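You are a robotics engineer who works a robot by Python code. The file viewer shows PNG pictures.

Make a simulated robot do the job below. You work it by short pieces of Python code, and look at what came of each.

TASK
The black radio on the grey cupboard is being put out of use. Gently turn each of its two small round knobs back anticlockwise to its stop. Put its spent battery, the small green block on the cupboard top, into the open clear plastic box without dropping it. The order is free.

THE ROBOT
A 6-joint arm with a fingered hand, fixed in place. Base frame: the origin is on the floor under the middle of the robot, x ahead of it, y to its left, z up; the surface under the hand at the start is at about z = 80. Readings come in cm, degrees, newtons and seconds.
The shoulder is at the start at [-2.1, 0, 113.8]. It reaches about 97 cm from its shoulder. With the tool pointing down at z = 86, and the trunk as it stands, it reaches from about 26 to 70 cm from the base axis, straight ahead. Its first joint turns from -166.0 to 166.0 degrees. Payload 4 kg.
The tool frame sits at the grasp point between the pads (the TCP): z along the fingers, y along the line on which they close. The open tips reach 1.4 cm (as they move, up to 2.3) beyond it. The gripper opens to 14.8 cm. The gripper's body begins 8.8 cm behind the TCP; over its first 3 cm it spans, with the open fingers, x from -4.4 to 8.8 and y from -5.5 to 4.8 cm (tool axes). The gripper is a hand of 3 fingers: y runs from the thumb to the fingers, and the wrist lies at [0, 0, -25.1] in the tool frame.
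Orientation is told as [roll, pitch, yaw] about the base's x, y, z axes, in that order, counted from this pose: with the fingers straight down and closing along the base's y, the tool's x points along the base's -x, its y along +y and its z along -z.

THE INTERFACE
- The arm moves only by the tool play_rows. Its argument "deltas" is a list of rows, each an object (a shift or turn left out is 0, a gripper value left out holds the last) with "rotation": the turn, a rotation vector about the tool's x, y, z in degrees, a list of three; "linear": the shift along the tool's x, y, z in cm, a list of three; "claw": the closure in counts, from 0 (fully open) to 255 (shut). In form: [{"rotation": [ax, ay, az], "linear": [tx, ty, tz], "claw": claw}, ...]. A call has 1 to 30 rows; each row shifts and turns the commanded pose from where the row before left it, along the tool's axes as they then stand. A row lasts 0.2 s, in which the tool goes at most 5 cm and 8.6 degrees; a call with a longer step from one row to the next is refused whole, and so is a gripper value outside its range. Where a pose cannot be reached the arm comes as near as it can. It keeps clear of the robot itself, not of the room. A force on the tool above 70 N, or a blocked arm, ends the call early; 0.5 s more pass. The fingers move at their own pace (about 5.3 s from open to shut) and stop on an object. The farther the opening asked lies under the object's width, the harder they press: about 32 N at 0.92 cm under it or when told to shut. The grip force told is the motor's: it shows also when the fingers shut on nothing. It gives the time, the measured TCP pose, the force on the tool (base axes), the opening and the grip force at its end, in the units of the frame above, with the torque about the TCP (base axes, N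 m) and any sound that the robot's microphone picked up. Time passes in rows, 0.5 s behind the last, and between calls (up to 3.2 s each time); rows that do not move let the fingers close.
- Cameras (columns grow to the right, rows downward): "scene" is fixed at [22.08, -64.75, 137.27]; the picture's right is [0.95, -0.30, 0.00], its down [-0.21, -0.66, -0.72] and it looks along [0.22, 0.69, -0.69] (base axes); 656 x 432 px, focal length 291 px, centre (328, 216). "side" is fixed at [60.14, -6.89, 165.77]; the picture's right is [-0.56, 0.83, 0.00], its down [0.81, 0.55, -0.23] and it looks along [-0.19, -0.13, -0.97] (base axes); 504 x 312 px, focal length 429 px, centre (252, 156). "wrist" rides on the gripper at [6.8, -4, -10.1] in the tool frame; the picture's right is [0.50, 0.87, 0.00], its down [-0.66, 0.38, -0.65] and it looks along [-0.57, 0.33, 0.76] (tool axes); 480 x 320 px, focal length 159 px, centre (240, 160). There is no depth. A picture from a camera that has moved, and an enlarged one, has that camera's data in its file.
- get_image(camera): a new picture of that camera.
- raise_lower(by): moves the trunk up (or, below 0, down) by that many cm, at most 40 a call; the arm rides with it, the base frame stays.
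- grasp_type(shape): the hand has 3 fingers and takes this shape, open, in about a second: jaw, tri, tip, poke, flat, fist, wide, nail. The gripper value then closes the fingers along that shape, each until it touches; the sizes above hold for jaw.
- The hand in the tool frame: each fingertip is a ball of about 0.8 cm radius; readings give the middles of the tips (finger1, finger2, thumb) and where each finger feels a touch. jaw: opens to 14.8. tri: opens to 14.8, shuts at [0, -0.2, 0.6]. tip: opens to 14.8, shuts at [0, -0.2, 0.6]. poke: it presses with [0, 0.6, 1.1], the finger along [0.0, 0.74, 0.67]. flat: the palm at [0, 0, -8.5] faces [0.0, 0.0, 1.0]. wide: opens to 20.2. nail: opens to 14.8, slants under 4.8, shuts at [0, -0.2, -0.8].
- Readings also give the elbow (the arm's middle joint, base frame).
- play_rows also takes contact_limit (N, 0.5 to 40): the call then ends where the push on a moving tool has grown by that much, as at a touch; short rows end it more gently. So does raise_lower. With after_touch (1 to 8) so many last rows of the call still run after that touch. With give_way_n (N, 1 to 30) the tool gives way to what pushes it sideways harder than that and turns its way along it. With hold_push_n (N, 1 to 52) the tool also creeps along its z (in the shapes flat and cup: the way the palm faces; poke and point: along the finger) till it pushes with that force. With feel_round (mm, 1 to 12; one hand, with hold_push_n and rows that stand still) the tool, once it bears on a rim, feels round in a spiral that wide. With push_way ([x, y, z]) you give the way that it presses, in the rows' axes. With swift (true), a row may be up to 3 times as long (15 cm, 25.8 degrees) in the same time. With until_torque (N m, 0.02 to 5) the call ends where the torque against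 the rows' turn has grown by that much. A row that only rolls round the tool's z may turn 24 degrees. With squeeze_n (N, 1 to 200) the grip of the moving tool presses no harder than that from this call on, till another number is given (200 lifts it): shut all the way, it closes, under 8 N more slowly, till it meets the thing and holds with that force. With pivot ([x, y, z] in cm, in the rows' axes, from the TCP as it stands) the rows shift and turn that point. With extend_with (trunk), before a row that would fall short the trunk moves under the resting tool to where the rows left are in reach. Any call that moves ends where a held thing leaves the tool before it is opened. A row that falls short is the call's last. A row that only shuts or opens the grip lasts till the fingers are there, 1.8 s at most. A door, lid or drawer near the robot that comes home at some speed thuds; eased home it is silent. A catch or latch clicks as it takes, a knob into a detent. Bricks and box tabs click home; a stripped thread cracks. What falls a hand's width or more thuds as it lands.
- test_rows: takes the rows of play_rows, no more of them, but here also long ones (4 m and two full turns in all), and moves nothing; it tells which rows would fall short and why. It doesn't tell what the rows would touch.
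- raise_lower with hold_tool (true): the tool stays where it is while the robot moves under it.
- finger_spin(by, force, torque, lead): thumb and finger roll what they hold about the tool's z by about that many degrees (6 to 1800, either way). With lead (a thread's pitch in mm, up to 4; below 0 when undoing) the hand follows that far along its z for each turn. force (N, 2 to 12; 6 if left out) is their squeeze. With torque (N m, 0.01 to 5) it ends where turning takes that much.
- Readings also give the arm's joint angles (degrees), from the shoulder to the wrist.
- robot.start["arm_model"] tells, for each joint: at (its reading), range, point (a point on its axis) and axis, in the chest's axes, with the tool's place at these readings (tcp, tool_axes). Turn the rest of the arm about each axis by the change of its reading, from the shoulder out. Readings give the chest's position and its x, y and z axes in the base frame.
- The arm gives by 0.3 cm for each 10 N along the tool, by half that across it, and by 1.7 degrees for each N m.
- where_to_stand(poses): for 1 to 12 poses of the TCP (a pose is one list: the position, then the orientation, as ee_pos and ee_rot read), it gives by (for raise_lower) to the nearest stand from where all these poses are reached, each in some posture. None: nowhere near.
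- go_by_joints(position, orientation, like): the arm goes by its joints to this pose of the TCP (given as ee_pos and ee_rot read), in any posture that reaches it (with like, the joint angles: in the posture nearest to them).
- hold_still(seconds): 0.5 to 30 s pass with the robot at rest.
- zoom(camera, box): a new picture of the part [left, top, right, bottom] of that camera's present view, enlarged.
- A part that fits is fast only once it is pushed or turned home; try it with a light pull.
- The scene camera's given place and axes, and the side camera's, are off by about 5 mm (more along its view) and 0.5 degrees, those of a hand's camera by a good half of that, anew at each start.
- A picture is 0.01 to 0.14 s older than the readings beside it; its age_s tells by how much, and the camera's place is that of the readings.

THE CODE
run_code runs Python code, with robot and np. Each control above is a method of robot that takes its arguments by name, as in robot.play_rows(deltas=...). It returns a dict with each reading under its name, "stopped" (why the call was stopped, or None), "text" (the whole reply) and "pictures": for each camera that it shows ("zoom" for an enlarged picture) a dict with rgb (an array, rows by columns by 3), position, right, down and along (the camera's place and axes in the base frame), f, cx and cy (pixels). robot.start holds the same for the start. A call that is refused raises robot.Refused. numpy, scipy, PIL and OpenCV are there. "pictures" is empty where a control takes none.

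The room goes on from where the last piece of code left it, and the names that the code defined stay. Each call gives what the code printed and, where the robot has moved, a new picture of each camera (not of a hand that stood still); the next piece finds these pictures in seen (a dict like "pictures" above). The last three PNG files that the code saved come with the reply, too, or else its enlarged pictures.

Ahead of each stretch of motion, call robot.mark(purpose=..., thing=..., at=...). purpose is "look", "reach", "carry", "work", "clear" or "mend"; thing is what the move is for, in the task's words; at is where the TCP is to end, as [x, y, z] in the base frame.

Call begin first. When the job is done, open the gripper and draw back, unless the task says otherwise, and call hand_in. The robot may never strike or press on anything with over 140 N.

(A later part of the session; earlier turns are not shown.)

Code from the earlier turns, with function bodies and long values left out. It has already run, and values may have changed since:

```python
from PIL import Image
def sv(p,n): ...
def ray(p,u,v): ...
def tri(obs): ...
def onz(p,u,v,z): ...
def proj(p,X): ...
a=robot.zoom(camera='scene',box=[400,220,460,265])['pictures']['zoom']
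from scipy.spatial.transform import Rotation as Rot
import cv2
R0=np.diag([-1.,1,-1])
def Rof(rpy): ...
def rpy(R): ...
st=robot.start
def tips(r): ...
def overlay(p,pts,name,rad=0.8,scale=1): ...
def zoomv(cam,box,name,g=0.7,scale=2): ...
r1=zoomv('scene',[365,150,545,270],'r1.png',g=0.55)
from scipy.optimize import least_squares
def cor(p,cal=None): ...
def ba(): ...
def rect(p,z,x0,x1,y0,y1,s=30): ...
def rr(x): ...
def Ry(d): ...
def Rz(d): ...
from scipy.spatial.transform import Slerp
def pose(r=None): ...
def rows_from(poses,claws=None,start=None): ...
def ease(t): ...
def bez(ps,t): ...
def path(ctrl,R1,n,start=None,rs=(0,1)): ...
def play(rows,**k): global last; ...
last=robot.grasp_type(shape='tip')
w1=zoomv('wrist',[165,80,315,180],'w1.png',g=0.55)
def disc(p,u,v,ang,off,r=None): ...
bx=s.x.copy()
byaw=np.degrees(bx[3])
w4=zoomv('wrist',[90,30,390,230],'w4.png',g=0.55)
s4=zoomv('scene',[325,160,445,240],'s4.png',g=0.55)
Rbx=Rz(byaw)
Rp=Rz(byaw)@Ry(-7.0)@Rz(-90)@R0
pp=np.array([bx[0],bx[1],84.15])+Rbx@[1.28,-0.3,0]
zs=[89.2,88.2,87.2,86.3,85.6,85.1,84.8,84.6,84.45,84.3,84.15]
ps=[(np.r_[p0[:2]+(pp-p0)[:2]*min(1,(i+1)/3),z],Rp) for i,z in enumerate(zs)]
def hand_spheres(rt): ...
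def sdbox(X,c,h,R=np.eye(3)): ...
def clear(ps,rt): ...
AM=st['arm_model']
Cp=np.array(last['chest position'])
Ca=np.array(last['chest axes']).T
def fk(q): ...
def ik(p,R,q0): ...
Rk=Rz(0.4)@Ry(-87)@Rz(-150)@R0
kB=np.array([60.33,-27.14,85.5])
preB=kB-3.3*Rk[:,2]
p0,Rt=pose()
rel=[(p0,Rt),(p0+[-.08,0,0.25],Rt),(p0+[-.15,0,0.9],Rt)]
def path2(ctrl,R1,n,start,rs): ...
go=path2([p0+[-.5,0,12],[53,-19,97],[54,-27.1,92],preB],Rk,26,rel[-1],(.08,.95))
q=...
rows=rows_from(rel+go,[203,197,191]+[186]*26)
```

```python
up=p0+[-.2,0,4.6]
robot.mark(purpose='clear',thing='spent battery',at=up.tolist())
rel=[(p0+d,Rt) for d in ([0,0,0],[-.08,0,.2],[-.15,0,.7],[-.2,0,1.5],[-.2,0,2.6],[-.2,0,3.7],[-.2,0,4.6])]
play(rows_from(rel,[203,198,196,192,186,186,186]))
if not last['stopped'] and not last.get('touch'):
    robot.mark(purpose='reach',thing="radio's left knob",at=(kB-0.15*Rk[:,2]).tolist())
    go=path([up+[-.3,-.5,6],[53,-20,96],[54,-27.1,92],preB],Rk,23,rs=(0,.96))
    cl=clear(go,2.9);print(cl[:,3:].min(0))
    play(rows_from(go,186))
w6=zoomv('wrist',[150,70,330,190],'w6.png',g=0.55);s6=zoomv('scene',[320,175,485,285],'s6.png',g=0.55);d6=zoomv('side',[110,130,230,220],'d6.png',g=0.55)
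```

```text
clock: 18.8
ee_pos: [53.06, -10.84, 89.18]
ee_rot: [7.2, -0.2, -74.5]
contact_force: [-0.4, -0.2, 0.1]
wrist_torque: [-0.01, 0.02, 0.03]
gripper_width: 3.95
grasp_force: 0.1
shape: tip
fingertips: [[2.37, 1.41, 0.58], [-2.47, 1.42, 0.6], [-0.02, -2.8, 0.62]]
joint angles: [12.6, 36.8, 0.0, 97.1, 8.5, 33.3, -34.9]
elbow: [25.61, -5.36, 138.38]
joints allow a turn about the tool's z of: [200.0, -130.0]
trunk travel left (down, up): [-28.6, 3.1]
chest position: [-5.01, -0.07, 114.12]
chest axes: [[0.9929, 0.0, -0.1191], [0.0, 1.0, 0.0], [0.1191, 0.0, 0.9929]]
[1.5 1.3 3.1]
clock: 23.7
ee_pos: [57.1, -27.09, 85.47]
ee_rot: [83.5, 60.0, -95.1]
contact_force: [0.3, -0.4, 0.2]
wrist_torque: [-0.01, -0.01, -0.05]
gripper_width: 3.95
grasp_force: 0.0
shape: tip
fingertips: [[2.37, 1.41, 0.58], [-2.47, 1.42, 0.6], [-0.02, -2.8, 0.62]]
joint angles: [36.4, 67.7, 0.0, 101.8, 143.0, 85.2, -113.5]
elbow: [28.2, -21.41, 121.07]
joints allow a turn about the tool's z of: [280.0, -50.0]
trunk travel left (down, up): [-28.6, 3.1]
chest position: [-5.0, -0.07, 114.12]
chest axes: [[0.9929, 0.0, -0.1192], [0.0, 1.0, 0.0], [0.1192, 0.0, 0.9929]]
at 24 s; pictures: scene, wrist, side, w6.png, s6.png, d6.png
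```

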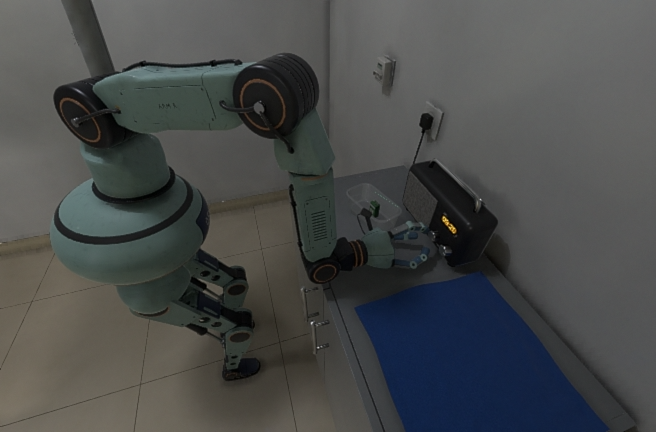

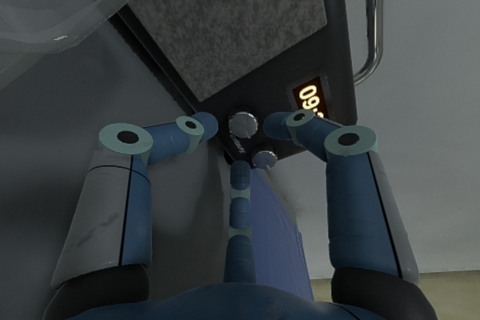

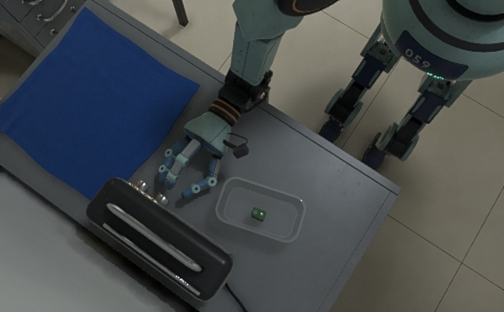

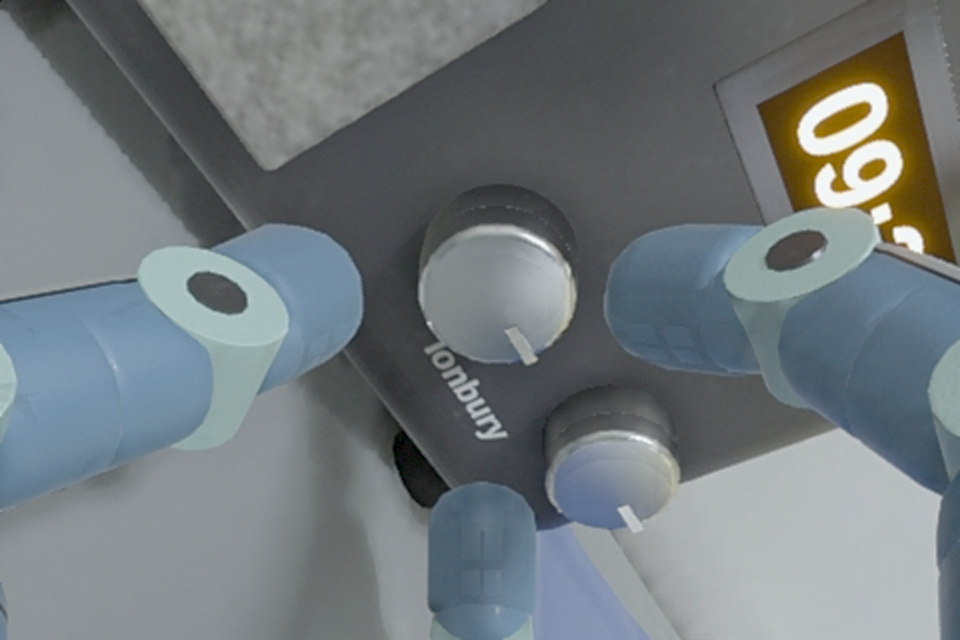

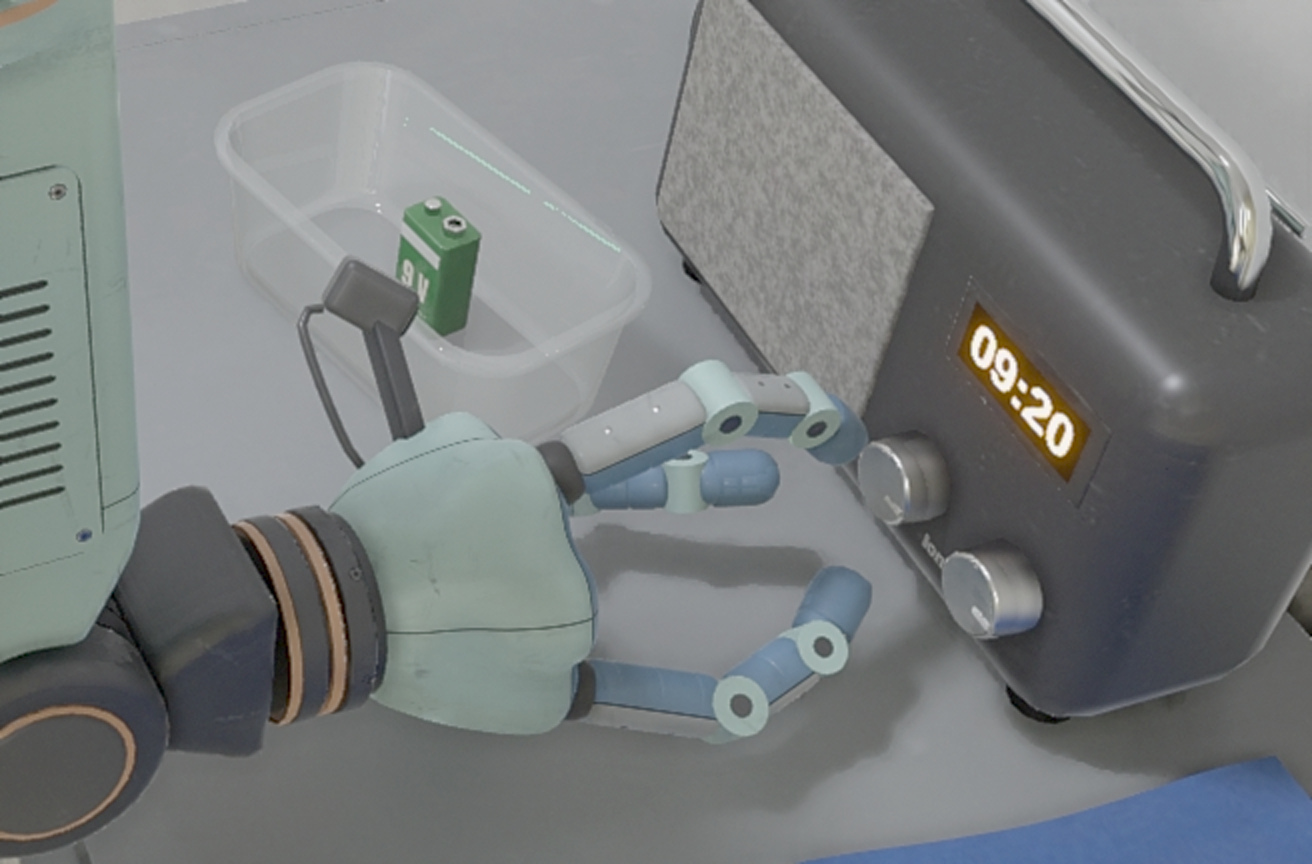

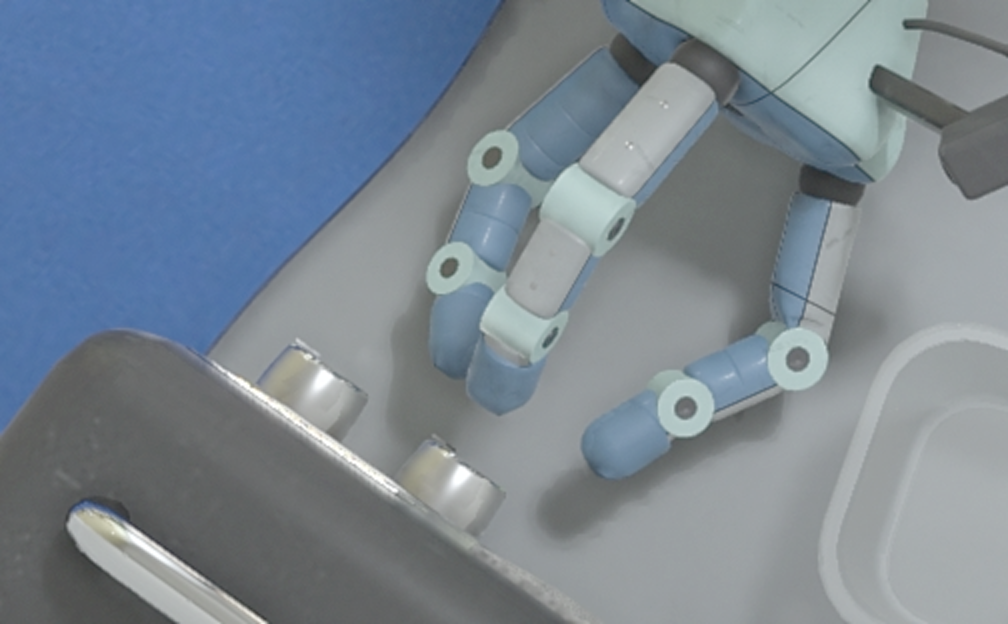

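```python
T6=tips(last);print(np.round(T6,2))
obs_t=[[(s6,838,433),(d6,500,381),(w6,682,295)],[(s6,842,594),(d6,461,345),(w6,482,536)],[(s6,752,477),(d6,614,446),(w6,289,294)]]
for o,X in zip(obs_t,T6):
    Y,er=tri([(cor(p),u,v) for p,u,v in o]);print((Y-X).round(2),er)
def onx(p,u,v,x):
    o,d=ray(cor(p),u,v);return o+d*(x-o[0])/d[0]
def circ(p,pts,x):
    Q=np.array([onx(p,u,v,x)[1:] for u,v in pts]);s=least_squares(lambda c:np.linalg.norm(Q-c[:2],axis=1)-c[2],np.r_[Q.mean(0),1.2]);return s.x.round(2)
for x in (60.3,60.45,60.6):
    print(x,'B',circ(w6,[(419,290),(440,337),(497,363),(555,340),(577,290),(550,240),(497,223),(445,241)],x),'A',circ(w6,[(546,478),(570,517),(612,529),(660,513),(680,478),(655,439),(612,429),(568,442)],x))
print('pBi',tri([(cor(w6),510,329),(cor(a),346,174),(cor(w1),572,511)]),'pAi',tri([(cor(w6),622,507),(cor(a),452,313)]))
print('g_br',tri([(cor(w6),268,170),(cor(r1),453,600)]),'d4',tri([(cor(w6),757,104),(cor(r1),554,505)]),'d1',tri([(cor(w6),903,32),(cor(r1),572,458)]))
print('side: knob face edges',[onz(cor(d6),*q,85.5).tolist() for q in [(432,437),(505,493),(293,343),(368,397)]])
```

```text
[[ 57.84 -27.13  88.19]
 [ 57.64 -29.55  84.  ]
 [ 57.62 -24.67  84.03]]
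[0.25 0.04 0.25] [0.07, 0.08, 0.08]
[ 0.21 -0.14 -0.02] [0.03, 0.02, 0.03]
[ 0.09  0.15 -0.03] [0.1, 0.06, 0.1]
60.3 B [-27.06  85.67   1.28] A [-31.62  85.64   1.29]
60.45 B [-27.14  85.62   1.29] A [-31.74  85.59   1.3 ]
60.6 B [-27.21  85.57   1.31] A [-31.87  85.55   1.32]
pBi (array([ 60.2 , -27.65,  85.51]), [0.06, 0.03, 0.06]) pAi (array([ 60.25, -32.33,  85.5 ]), [0.05, 0.05])
g_br (array([ 61.82, -23.92,  82.92]), [0.06, 0.06]) d4 (array([ 61.77, -26.78,  90.31]), [0.02, 0.02]) d1 (array([ 61.74, -26.8 ,  92.43]), [0.02, 0.02])
side: knob face edges [[60.34, -28.38, 85.5], [60.44, -25.82, 85.5], [60.43, -33.09, 85.5], [60.46, -30.48, 85.5]]
at 24 s; pictures: none, as the robot has not moved
```

```python
gB=np.array([60.13,-27.14,85.56])
robot.mark(purpose='reach',thing="radio's left knob",at=gB.tolist())
play(rows_from(path([gB],Rk,8),186),contact_limit=3)
w7=zoomv('wrist',[150,70,330,190],'w7.png',g=0.55);s7=zoomv('scene',[395,210,470,270],'s7.png',g=0.55);d7=zoomv('side',[115,160,205,220],'d7.png',g=0.55)
print(np.round(tips(last),2))
```

```text
clock: 25.7
ee_pos: [60.12, -27.16, 85.68]
ee_rot: [83.5, 60.0, -95.2]
contact_force: [0.7, -0.4, -0.2]
wrist_torque: [0.01, -0.01, 0.05]
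gripper_width: 3.95
grasp_force: 0.0
shape: tip
fingertips: [[2.37, 1.41, 0.58], [-2.47, 1.42, 0.6], [-0.02, -2.8, 0.62]]
joint angles: [34.4, 68.2, 0.0, 97.2, 144.7, 81.6, -111.5]
elbow: [28.88, -20.28, 120.34]
joints allow a turn about the tool's z of: [280.0, -60.0]
trunk travel left (down, up): [-28.6, 3.1]
chest position: [-4.99, -0.06, 114.12]
chest axes: [[0.9929, 0.0, -0.1192], [0.0, 1.0, 0.0], [0.1192, 0.0, 0.9929]]
[[ 60.86 -27.2   88.4 ]
 [ 60.66 -29.62  84.21]
 [ 60.64 -24.74  84.24]]
at 26 s; pictures: scene, wrist, side, w7.png, s7.png, d7.png
```

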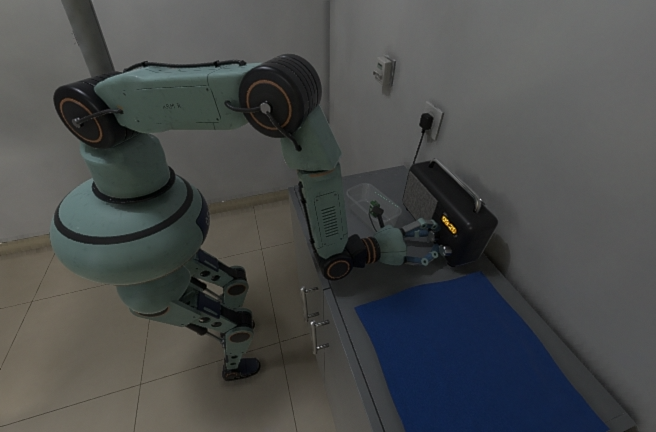

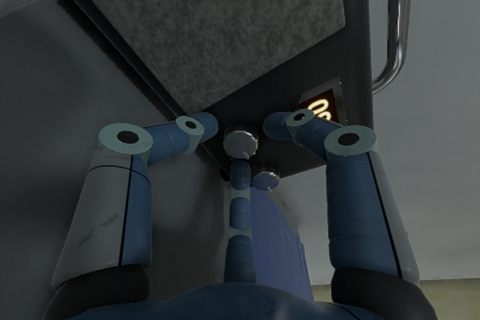

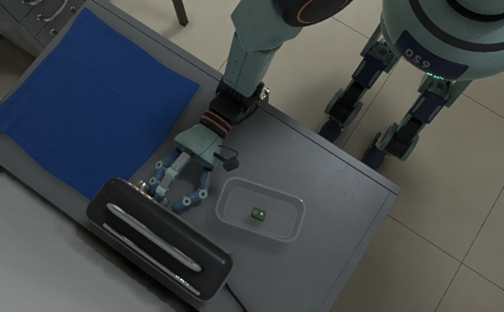

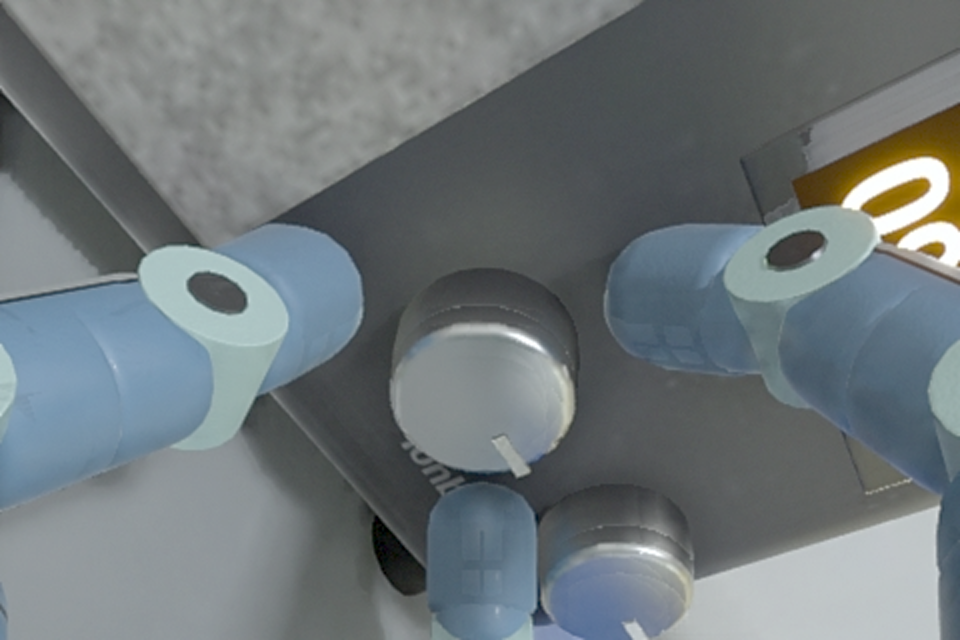

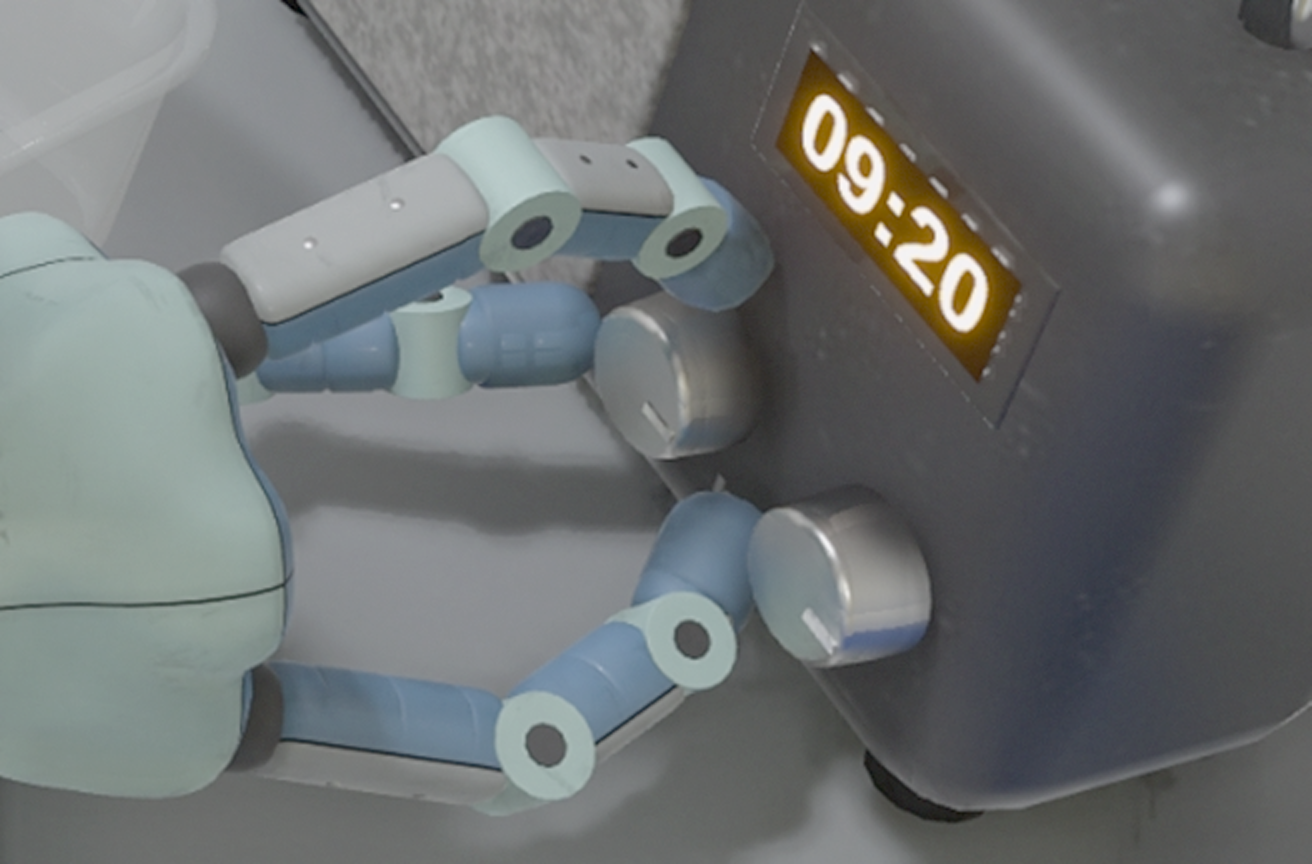

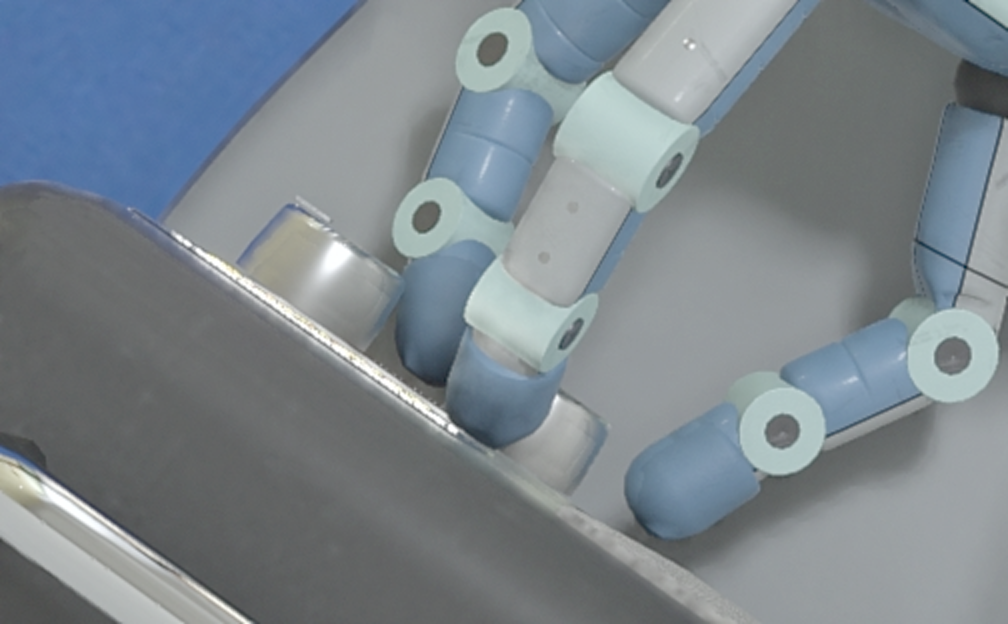

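```python
robot.mark(purpose='work',thing="radio's left knob",at=gB.tolist())
last=robot.finger_spin(by=-15,force=4);print(last['text'])
w8=zoomv('wrist',[150,85,330,205],'w8.png',g=0.55);s8=zoomv('scene',[395,210,470,270],'s8.png',g=0.55)
```

```text
clock: 29.6
ee_pos: [60.13, -27.13, 85.65]
ee_rot: [85.6, 44.7, -92.8]
contact_force: [-0.6, 0.6, -0.2]
mean force: [-0.27, 0.74, 0.06]
wrist_torque: [0.01, 0.01, -0.01]
gripper_width: 3.16
grasp_force: 0.0
shape: tip
fingertips: [[2.11, 1.27, 0.67], [-1.96, 0.99, 0.56], [0.01, -2.4, 0.56]]
touch: [-, [-2.89, 2.07, 0.1], -]
joint angles: [34.2, 68.2, 0.0, 97.2, 145.2, 81.7, -127.0]
elbow: [29.02, -20.61, 120.39]
trunk travel left (down, up): [-28.6, 3.1]
chest position: [-5.0, -0.06, 114.12]
chest axes: [[0.9929, 0.0, -0.1192], [0.0, 1.0, -0.0001], [0.1192, 0.0001, 0.9929]]
fingers rolled: -15.0
strokes: 1
at 30 s; pictures: scene, wrist, side, w8.png, s8.png
```

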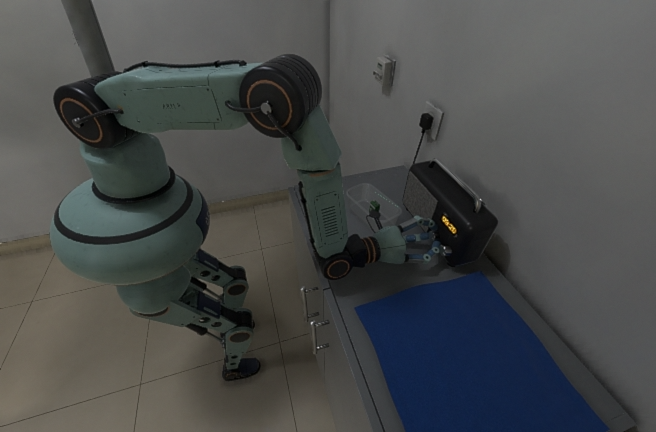

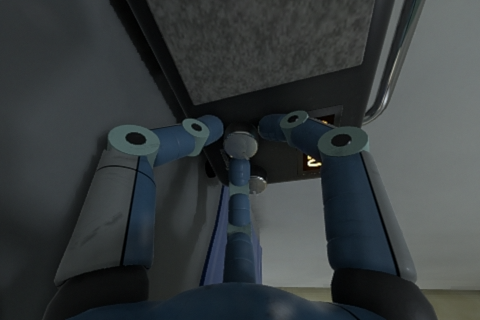

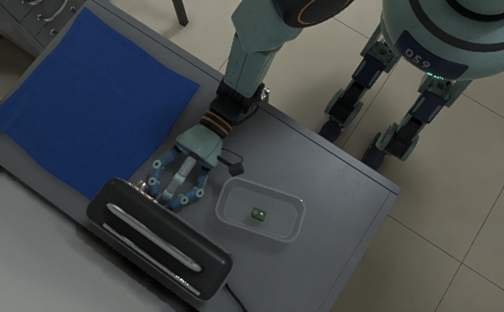

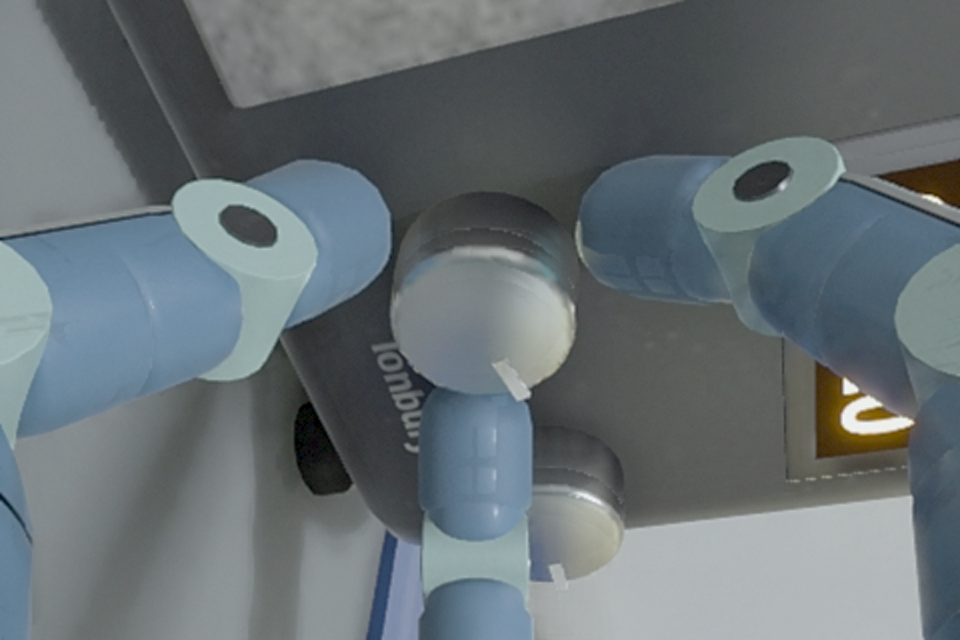

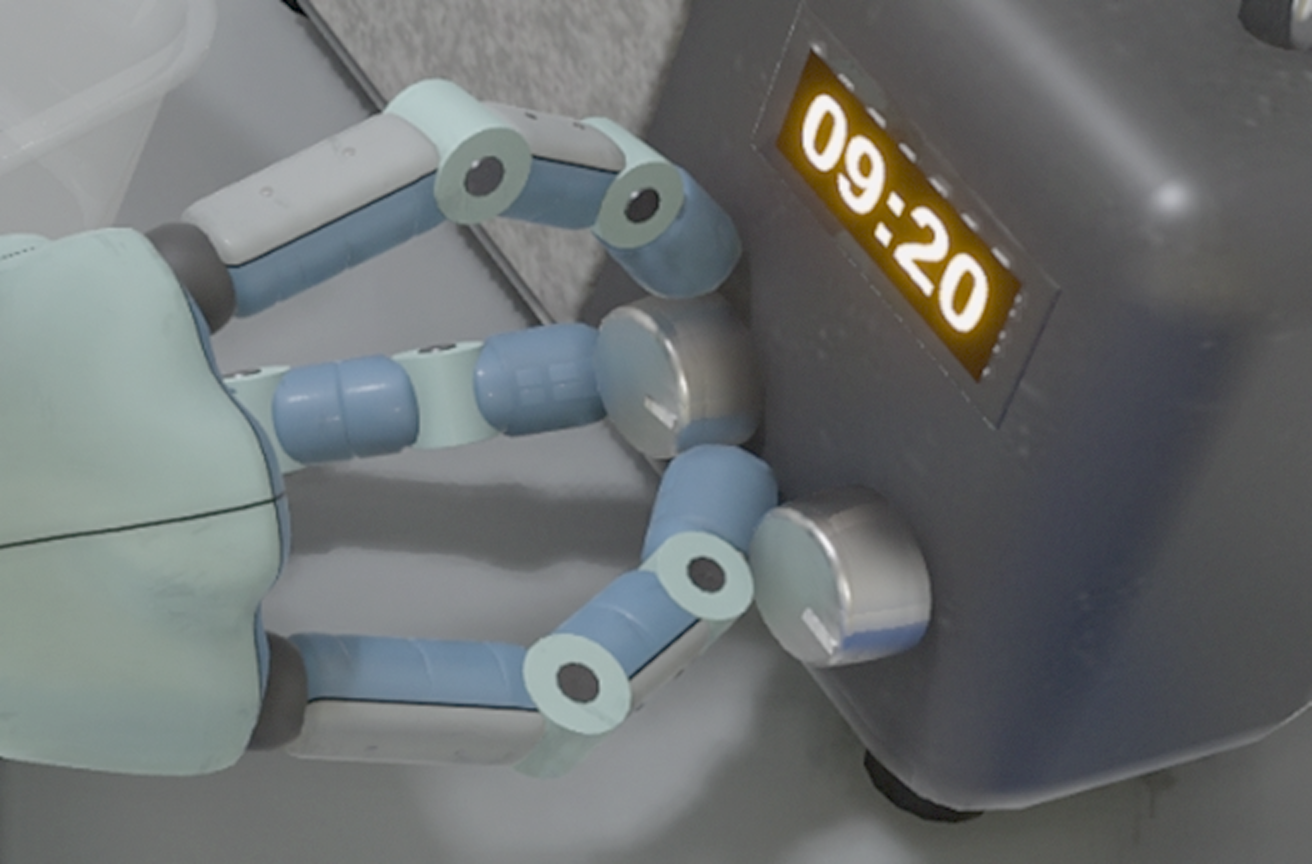

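```python
def Rknob(phi,tilt=4.5): return Rz(0.4)@Ry(-90+tilt)@Rz(-150)@R0@Rz(phi)
def roll(total,n,claw=None):
    e_=np.diff([0.35*i/n+0.65*ease(i/n) for i in range(n+1)])*total
    return [dict({'rotation':[0,0,float(d)]},**({} if claw is None else {'claw':claw})) for d in e_]
def front(name,cam='wrist'):
    # picture rectified on the plane of the knobs' faces, as seen from the front
    p=robot.zoom(camera=cam,box=[180,95,300,215] if cam=='wrist' else [415,222,465,262])['pictures']['zoom'];p['cam']=cam;q=cor(p)
    s=70;ys=np.arange(-24.6,-34.4,-1/s);zs=np.arange(88,83,-1/s);Y,Z=np.meshgrid(ys,zs)
    d=np.stack([np.full_like(Y,60.25),Y,Z],-1)-q['position'];al=d@q['along']
    u=q['cx']+q['f']*(d@q['right'])/al-.5;v=q['cy']+q['f']*(d@q['down'])/al-.5
    im=cv2.remap(np.asarray(p['rgb']).astype(np.uint8),u.astype(np.float32),v.astype(np.float32),cv2.INTER_CUBIC)
    return np.clip((im/255.)**.65*255,0,255).astype(np.uint8)
def look(name): Image.fromarray(np.vstack([front(name),front(name,'scene')])).save(name)
robot.mark(purpose='work',thing="radio's left knob",at=gB.tolist())
p0,_=pose();sl=Slerp([0,1],Rot.from_matrix([pose()[1],Rknob(30)]))
ps=[(p0+np.array([0,0,-0.03])*t,sl(t).as_matrix()) for t in (.1,.26,.44,.62,.79,.93,1)]
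play(rows_from(ps),contact_limit=4)
if not last['stopped']:
    play([{'claw':255}]*2+roll(-42,7),squeeze_n=5,until_torque=0.12)
look('k1.png')
```

```text
clock: 31.4
ee_pos: [60.15, -27.19, 85.66]
ee_rot: [-2.4, 85.7, 178.3]
contact_force: [-0.1, 0.4, -1.0]
wrist_torque: [0.0, 0.01, -0.02]
gripper_width: 3.26
grasp_force: 0.0
shape: tip
fingertips: [[2.11, 1.27, 0.67], [-2.07, 1.13, 0.6], [-0.07, -2.53, 0.61]]
joint angles: [34.4, 67.6, 0.0, 97.6, 144.6, 80.4, -81.3]
elbow: [28.86, -20.28, 120.96]
joints allow a turn about the tool's z of: [250.0, -90.0]
trunk travel left (down, up): [-28.6, 3.1]
chest position: [-4.99, -0.08, 114.12]
chest axes: [[0.9929, 0.0, -0.1193], [0.0, 1.0, 0.0001], [0.1193, -0.0001, 0.9929]]
clock: 34.0
ee_pos: [60.14, -27.25, 85.56]
ee_rot: [83.6, 47.8, -94.2]
contact_force: [-0.3, -1.5, 0.1]
wrist_torque: [0.03, 0.01, -0.04]
gripper_width: 2.28
grasp_force: 5.2
shape: tip
fingertips: [[1.66, 0.99, 0.54], [-1.65, 0.89, 0.61], [0.0, -1.91, 0.65]]
touch: [[1.17, 0.71, 0.67], [-1.08, 0.68, 0.56], [-0.12, -1.33, 0.63]]
joint angles: [34.3, 67.6, 0.0, 97.5, 144.6, 80.3, -123.4]
elbow: [28.9, -20.44, 120.98]
joints allow a turn about the tool's z of: [290.0, -40.0]
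trunk travel left (down, up): [-28.6, 3.1]
chest position: [-4.99, -0.08, 114.12]
chest axes: [[0.9929, 0.0, -0.1193], [0.0, 1.0, 0.0001], [0.1193, -0.0001, 0.9929]]
at 34 s; pictures: scene, wrist, side, k1.png
```

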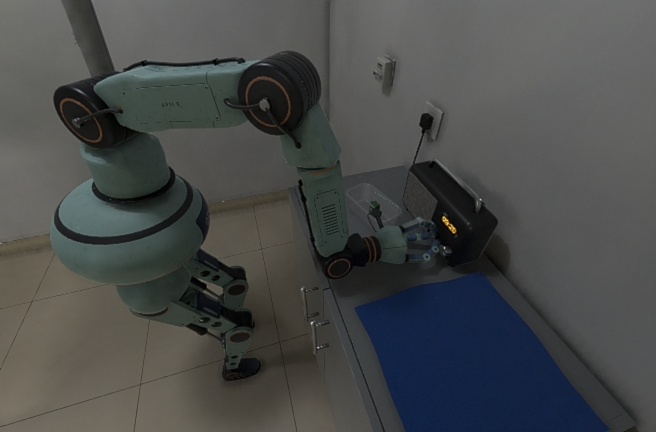

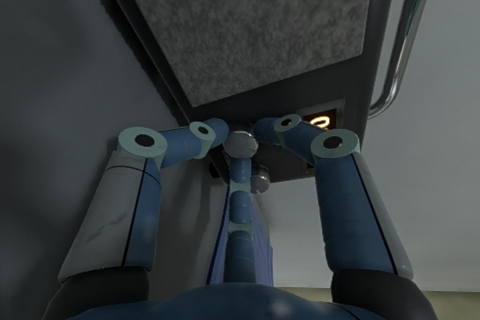

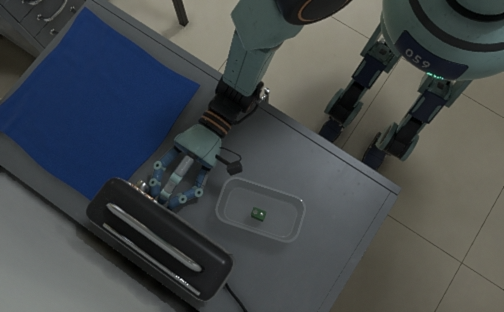

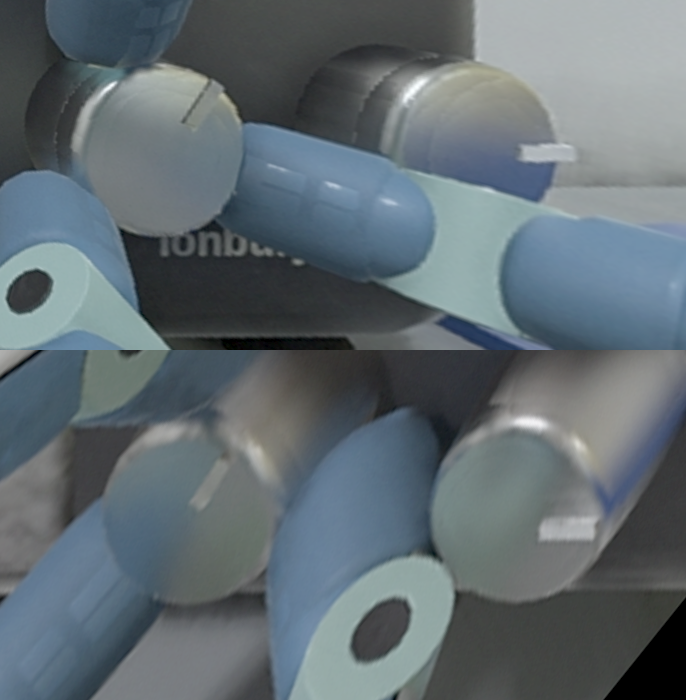

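```python
def brief(r): print({k:r.get(k) for k in('clock','ee_pos','contact_force','wrist_torque','gripper_width','grasp_force','touch','stopped')},'j7',r['joint angles'][-1],[l for l in r['text'].split('\n') if 'sound' in l or 'heard' in l])
def playq(rows,**k):
    global last
    last=robot.play_rows(deltas=rows,**k);brief(last);return last
def stroke(back,fwd,n=7,tq=0.1):
    playq([{'claw':200}]+roll(back,4))
    if last['stopped']: return
    playq([{'claw':255}]*2+roll(-fwd,n),squeeze_n=5,until_torque=tq)
stroke(42,42);look('k2.png')
```

```text
{'clock': 36.1, 'ee_pos': [60.11, -27.21, 85.54], 'contact_force': [-0.3, -0.1, -0.6], 'wrist_torque': [0.0, -0.02, 0.04], 'gripper_width': 3.15, 'grasp_force': 0.0, 'touch': None, 'stopped': None} j7 -81.5 []
{'clock': 38.8, 'ee_pos': [60.1, -27.21, 85.56], 'contact_force': [-0.2, 0.6, -0.1], 'wrist_torque': [0.06, -0.04, -0.02], 'gripper_width': 2.24, 'grasp_force': 5.5, 'touch': [[1.1, 0.65, 0.7], [-1.23, 0.55, 0.6], [-0.05, -1.29, 0.57]], 'stopped': None} j7 -123.4 ['heard: click']
at 39 s; pictures: scene, wrist, side, k2.png
```

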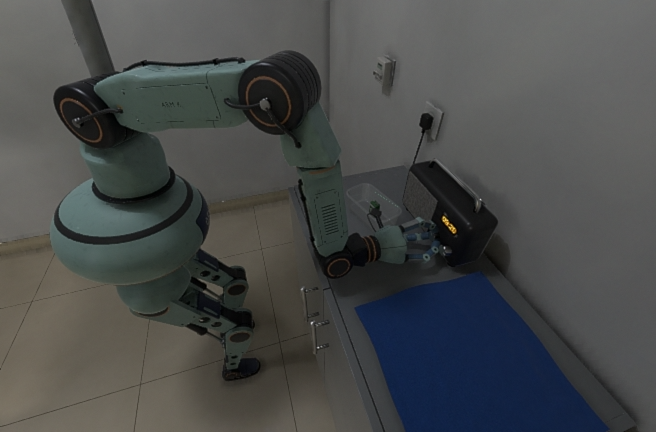

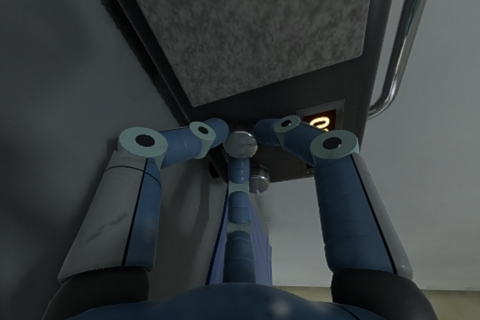

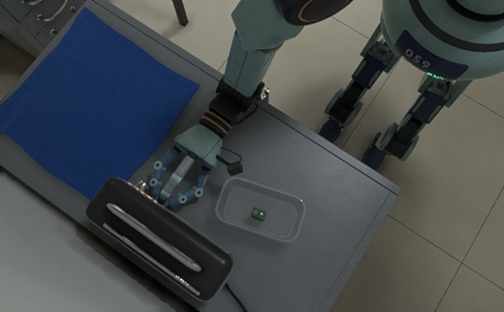

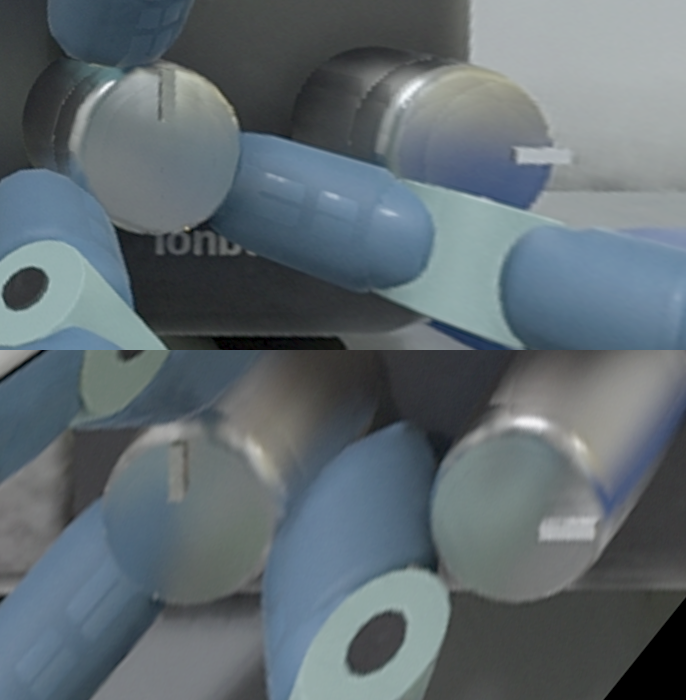

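```python
print(clear([(pose()[0],Rknob(ph)) for ph in(-12,-16,-20)],1.95))
playq([{'rotation':[0,0,-2]}]*4+[{}]*2,squeeze_n=7,until_torque=0.1)
print(last['text'])
look('k3.png')
```

```text
[[ 60.1 -27.2  85.6   1.5   1.2   0. ]
 [ 60.1 -27.2  85.6   1.2   0.7   0. ]
 [ 60.1 -27.2  85.6   1.    0.1   0. ]]
{'clock': 40.1, 'ee_pos': [60.07, -27.23, 85.6], 'contact_force': [-0.3, -0.5, -0.2], 'wrist_torque': [0.12, -0.04, -0.01], 'gripper_width': 2.22, 'grasp_force': 7.0, 'touch': [[1.15, 0.73, 0.69], [-1.29, 0.73, 0.58], [0.04, -1.29, 0.54]], 'stopped': None} j7 -131.2 []
clock: 40.1
ee_pos: [60.07, -27.23, 85.6]
ee_rot: [84.0, 40.3, -93.5]
contact_force: [-0.3, -0.5, -0.2]
mean force: [-0.17, -0.55, 0.12]
wrist_torque: [0.12, -0.04, -0.01]
gripper_width: 2.22
grasp_force: 7.0
shape: tip
fingertips: [[1.62, 0.96, 0.63], [-1.72, 0.8, 0.69], [-0.06, -1.88, 0.59]]
touch: [[1.15, 0.73, 0.69], [-1.29, 0.73, 0.58], [0.04, -1.29, 0.54]]
joint angles: [34.3, 67.3, 0.0, 97.8, 144.7, 80.1, -131.2]
elbow: [28.85, -20.29, 121.22]
joints allow a turn about the tool's z of: [300.0, -40.0]
trunk travel left (down, up): [-28.6, 3.1]
chest position: [-5.0, -0.08, 114.12]
chest axes: [[0.9929, 0.0, -0.1192], [0.0, 1.0, 0.0001], [0.1192, -0.0001, 0.9929]]
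at 40 s; pictures: scene, wrist, side, k3.png
```

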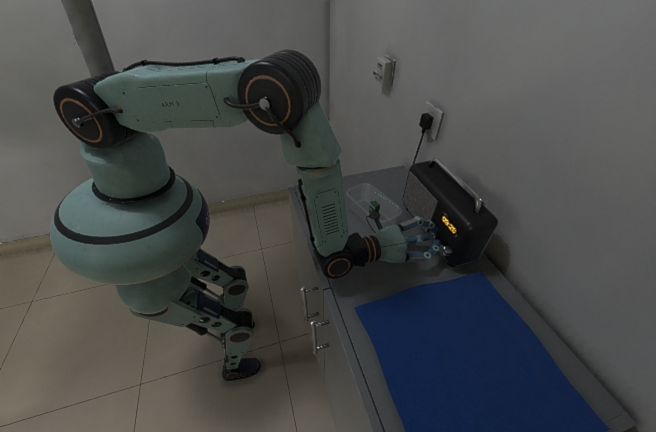

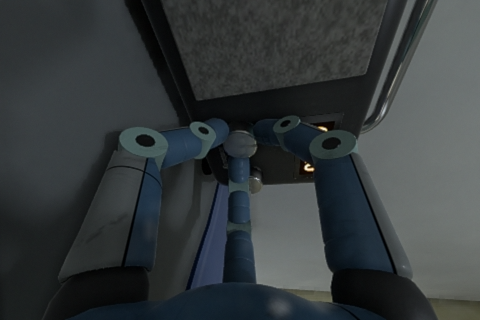

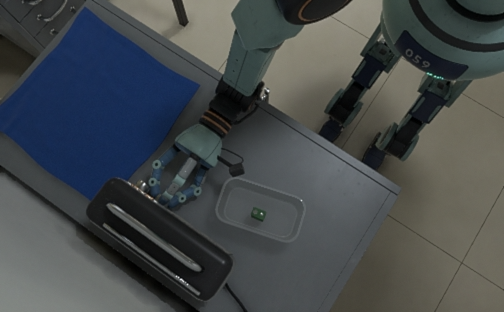

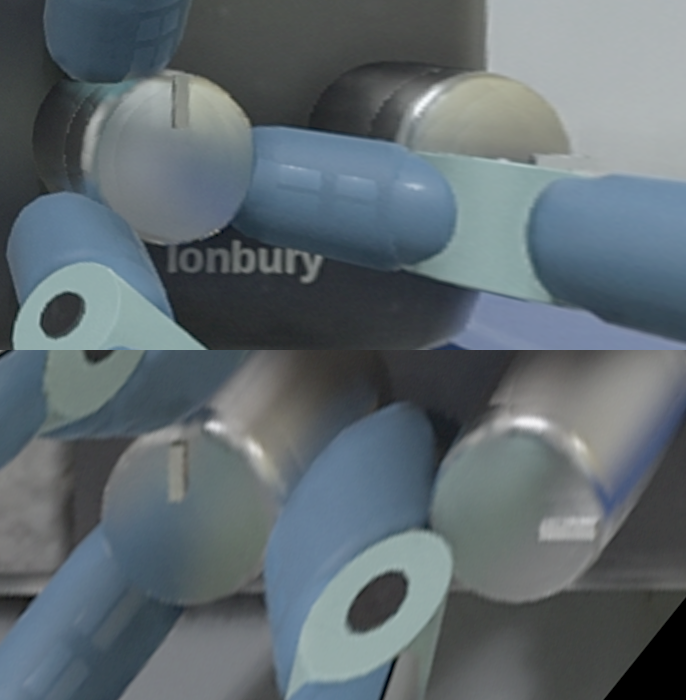

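```python
p0,Rt=pose()
robot.mark(purpose='clear',thing="radio's left knob",at=(p0-1.3*Rt[:,2]).tolist())
playq([{'claw':205,'linear':[0,0,-.08]},{'linear':[0,0,-.45]},{'linear':[0,0,-.75],'claw':198,'rotation':[0,0,3]}])
gA=np.array([60.06,-31.86,85.6])
robot.mark(purpose='reach',thing="radio's right knob",at=gA.tolist())
p0,Rt=pose();preA=gA+[-1.5,0,0.08]
ps=path([p0+[-1.2,-.5,.1],preA+[-1.3,0,.1],preA],Rknob(15),9)
print(clear(ps,2.45))
playq(rows_from(ps,198))
w9=zoomv('wrist',[150,70,330,190],'w9.png',g=0.55);s9=zoomv('scene',[400,215,475,275],'s9.png',g=0.55);d9=zoomv('side',[105,150,195,210],'d9.png',g=0.55)
print(np.round(tips(last),2))
```

```text
{'clock': 41.6, 'ee_pos': [58.77, -27.17, 85.77], 'contact_force': [0.5, 0.4, 0.3], 'wrist_torque': [0.0, 0.01, -0.05], 'gripper_width': 3.26, 'grasp_force': 0.0, 'touch': None, 'stopped': None} j7 -129.4 []
[[ 58.6 -27.2  85.8   1.2   1.1   1.5]
 [ 58.4 -27.5  85.8   1.4   1.7   1.7]
 [ 58.  -28.2  85.8   1.7   2.4   2.1]
 [ 57.8 -29.1  85.8   1.8   3.3   2.3]
 [ 57.7 -30.2  85.8   1.8   4.5   2.4]
 [ 57.9 -31.2  85.8   1.8   5.6   2.2]
 [ 58.1 -31.7  85.7   1.5   6.3   1.9]
 [ 58.4 -31.8  85.7   1.3   6.5   1.7]
 [ 58.6 -31.9  85.7   1.2   6.5   1.5]]
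{'clock': 43.8, 'ee_pos': [58.75, -31.94, 85.68], 'contact_force': [0.2, -0.2, 0.6], 'wrist_torque': [0.01, 0.01, -0.02], 'gripper_width': 3.26, 'grasp_force': 0.2, 'touch': None, 'stopped': None} j7 -93.4 []
[[ 59.49 -32.66  88.  ]
 [ 59.27 -33.59  83.95]
 [ 59.31 -29.56  85.04]]
at 44 s; pictures: scene, wrist, side, w9.png, s9.png, d9.png
```

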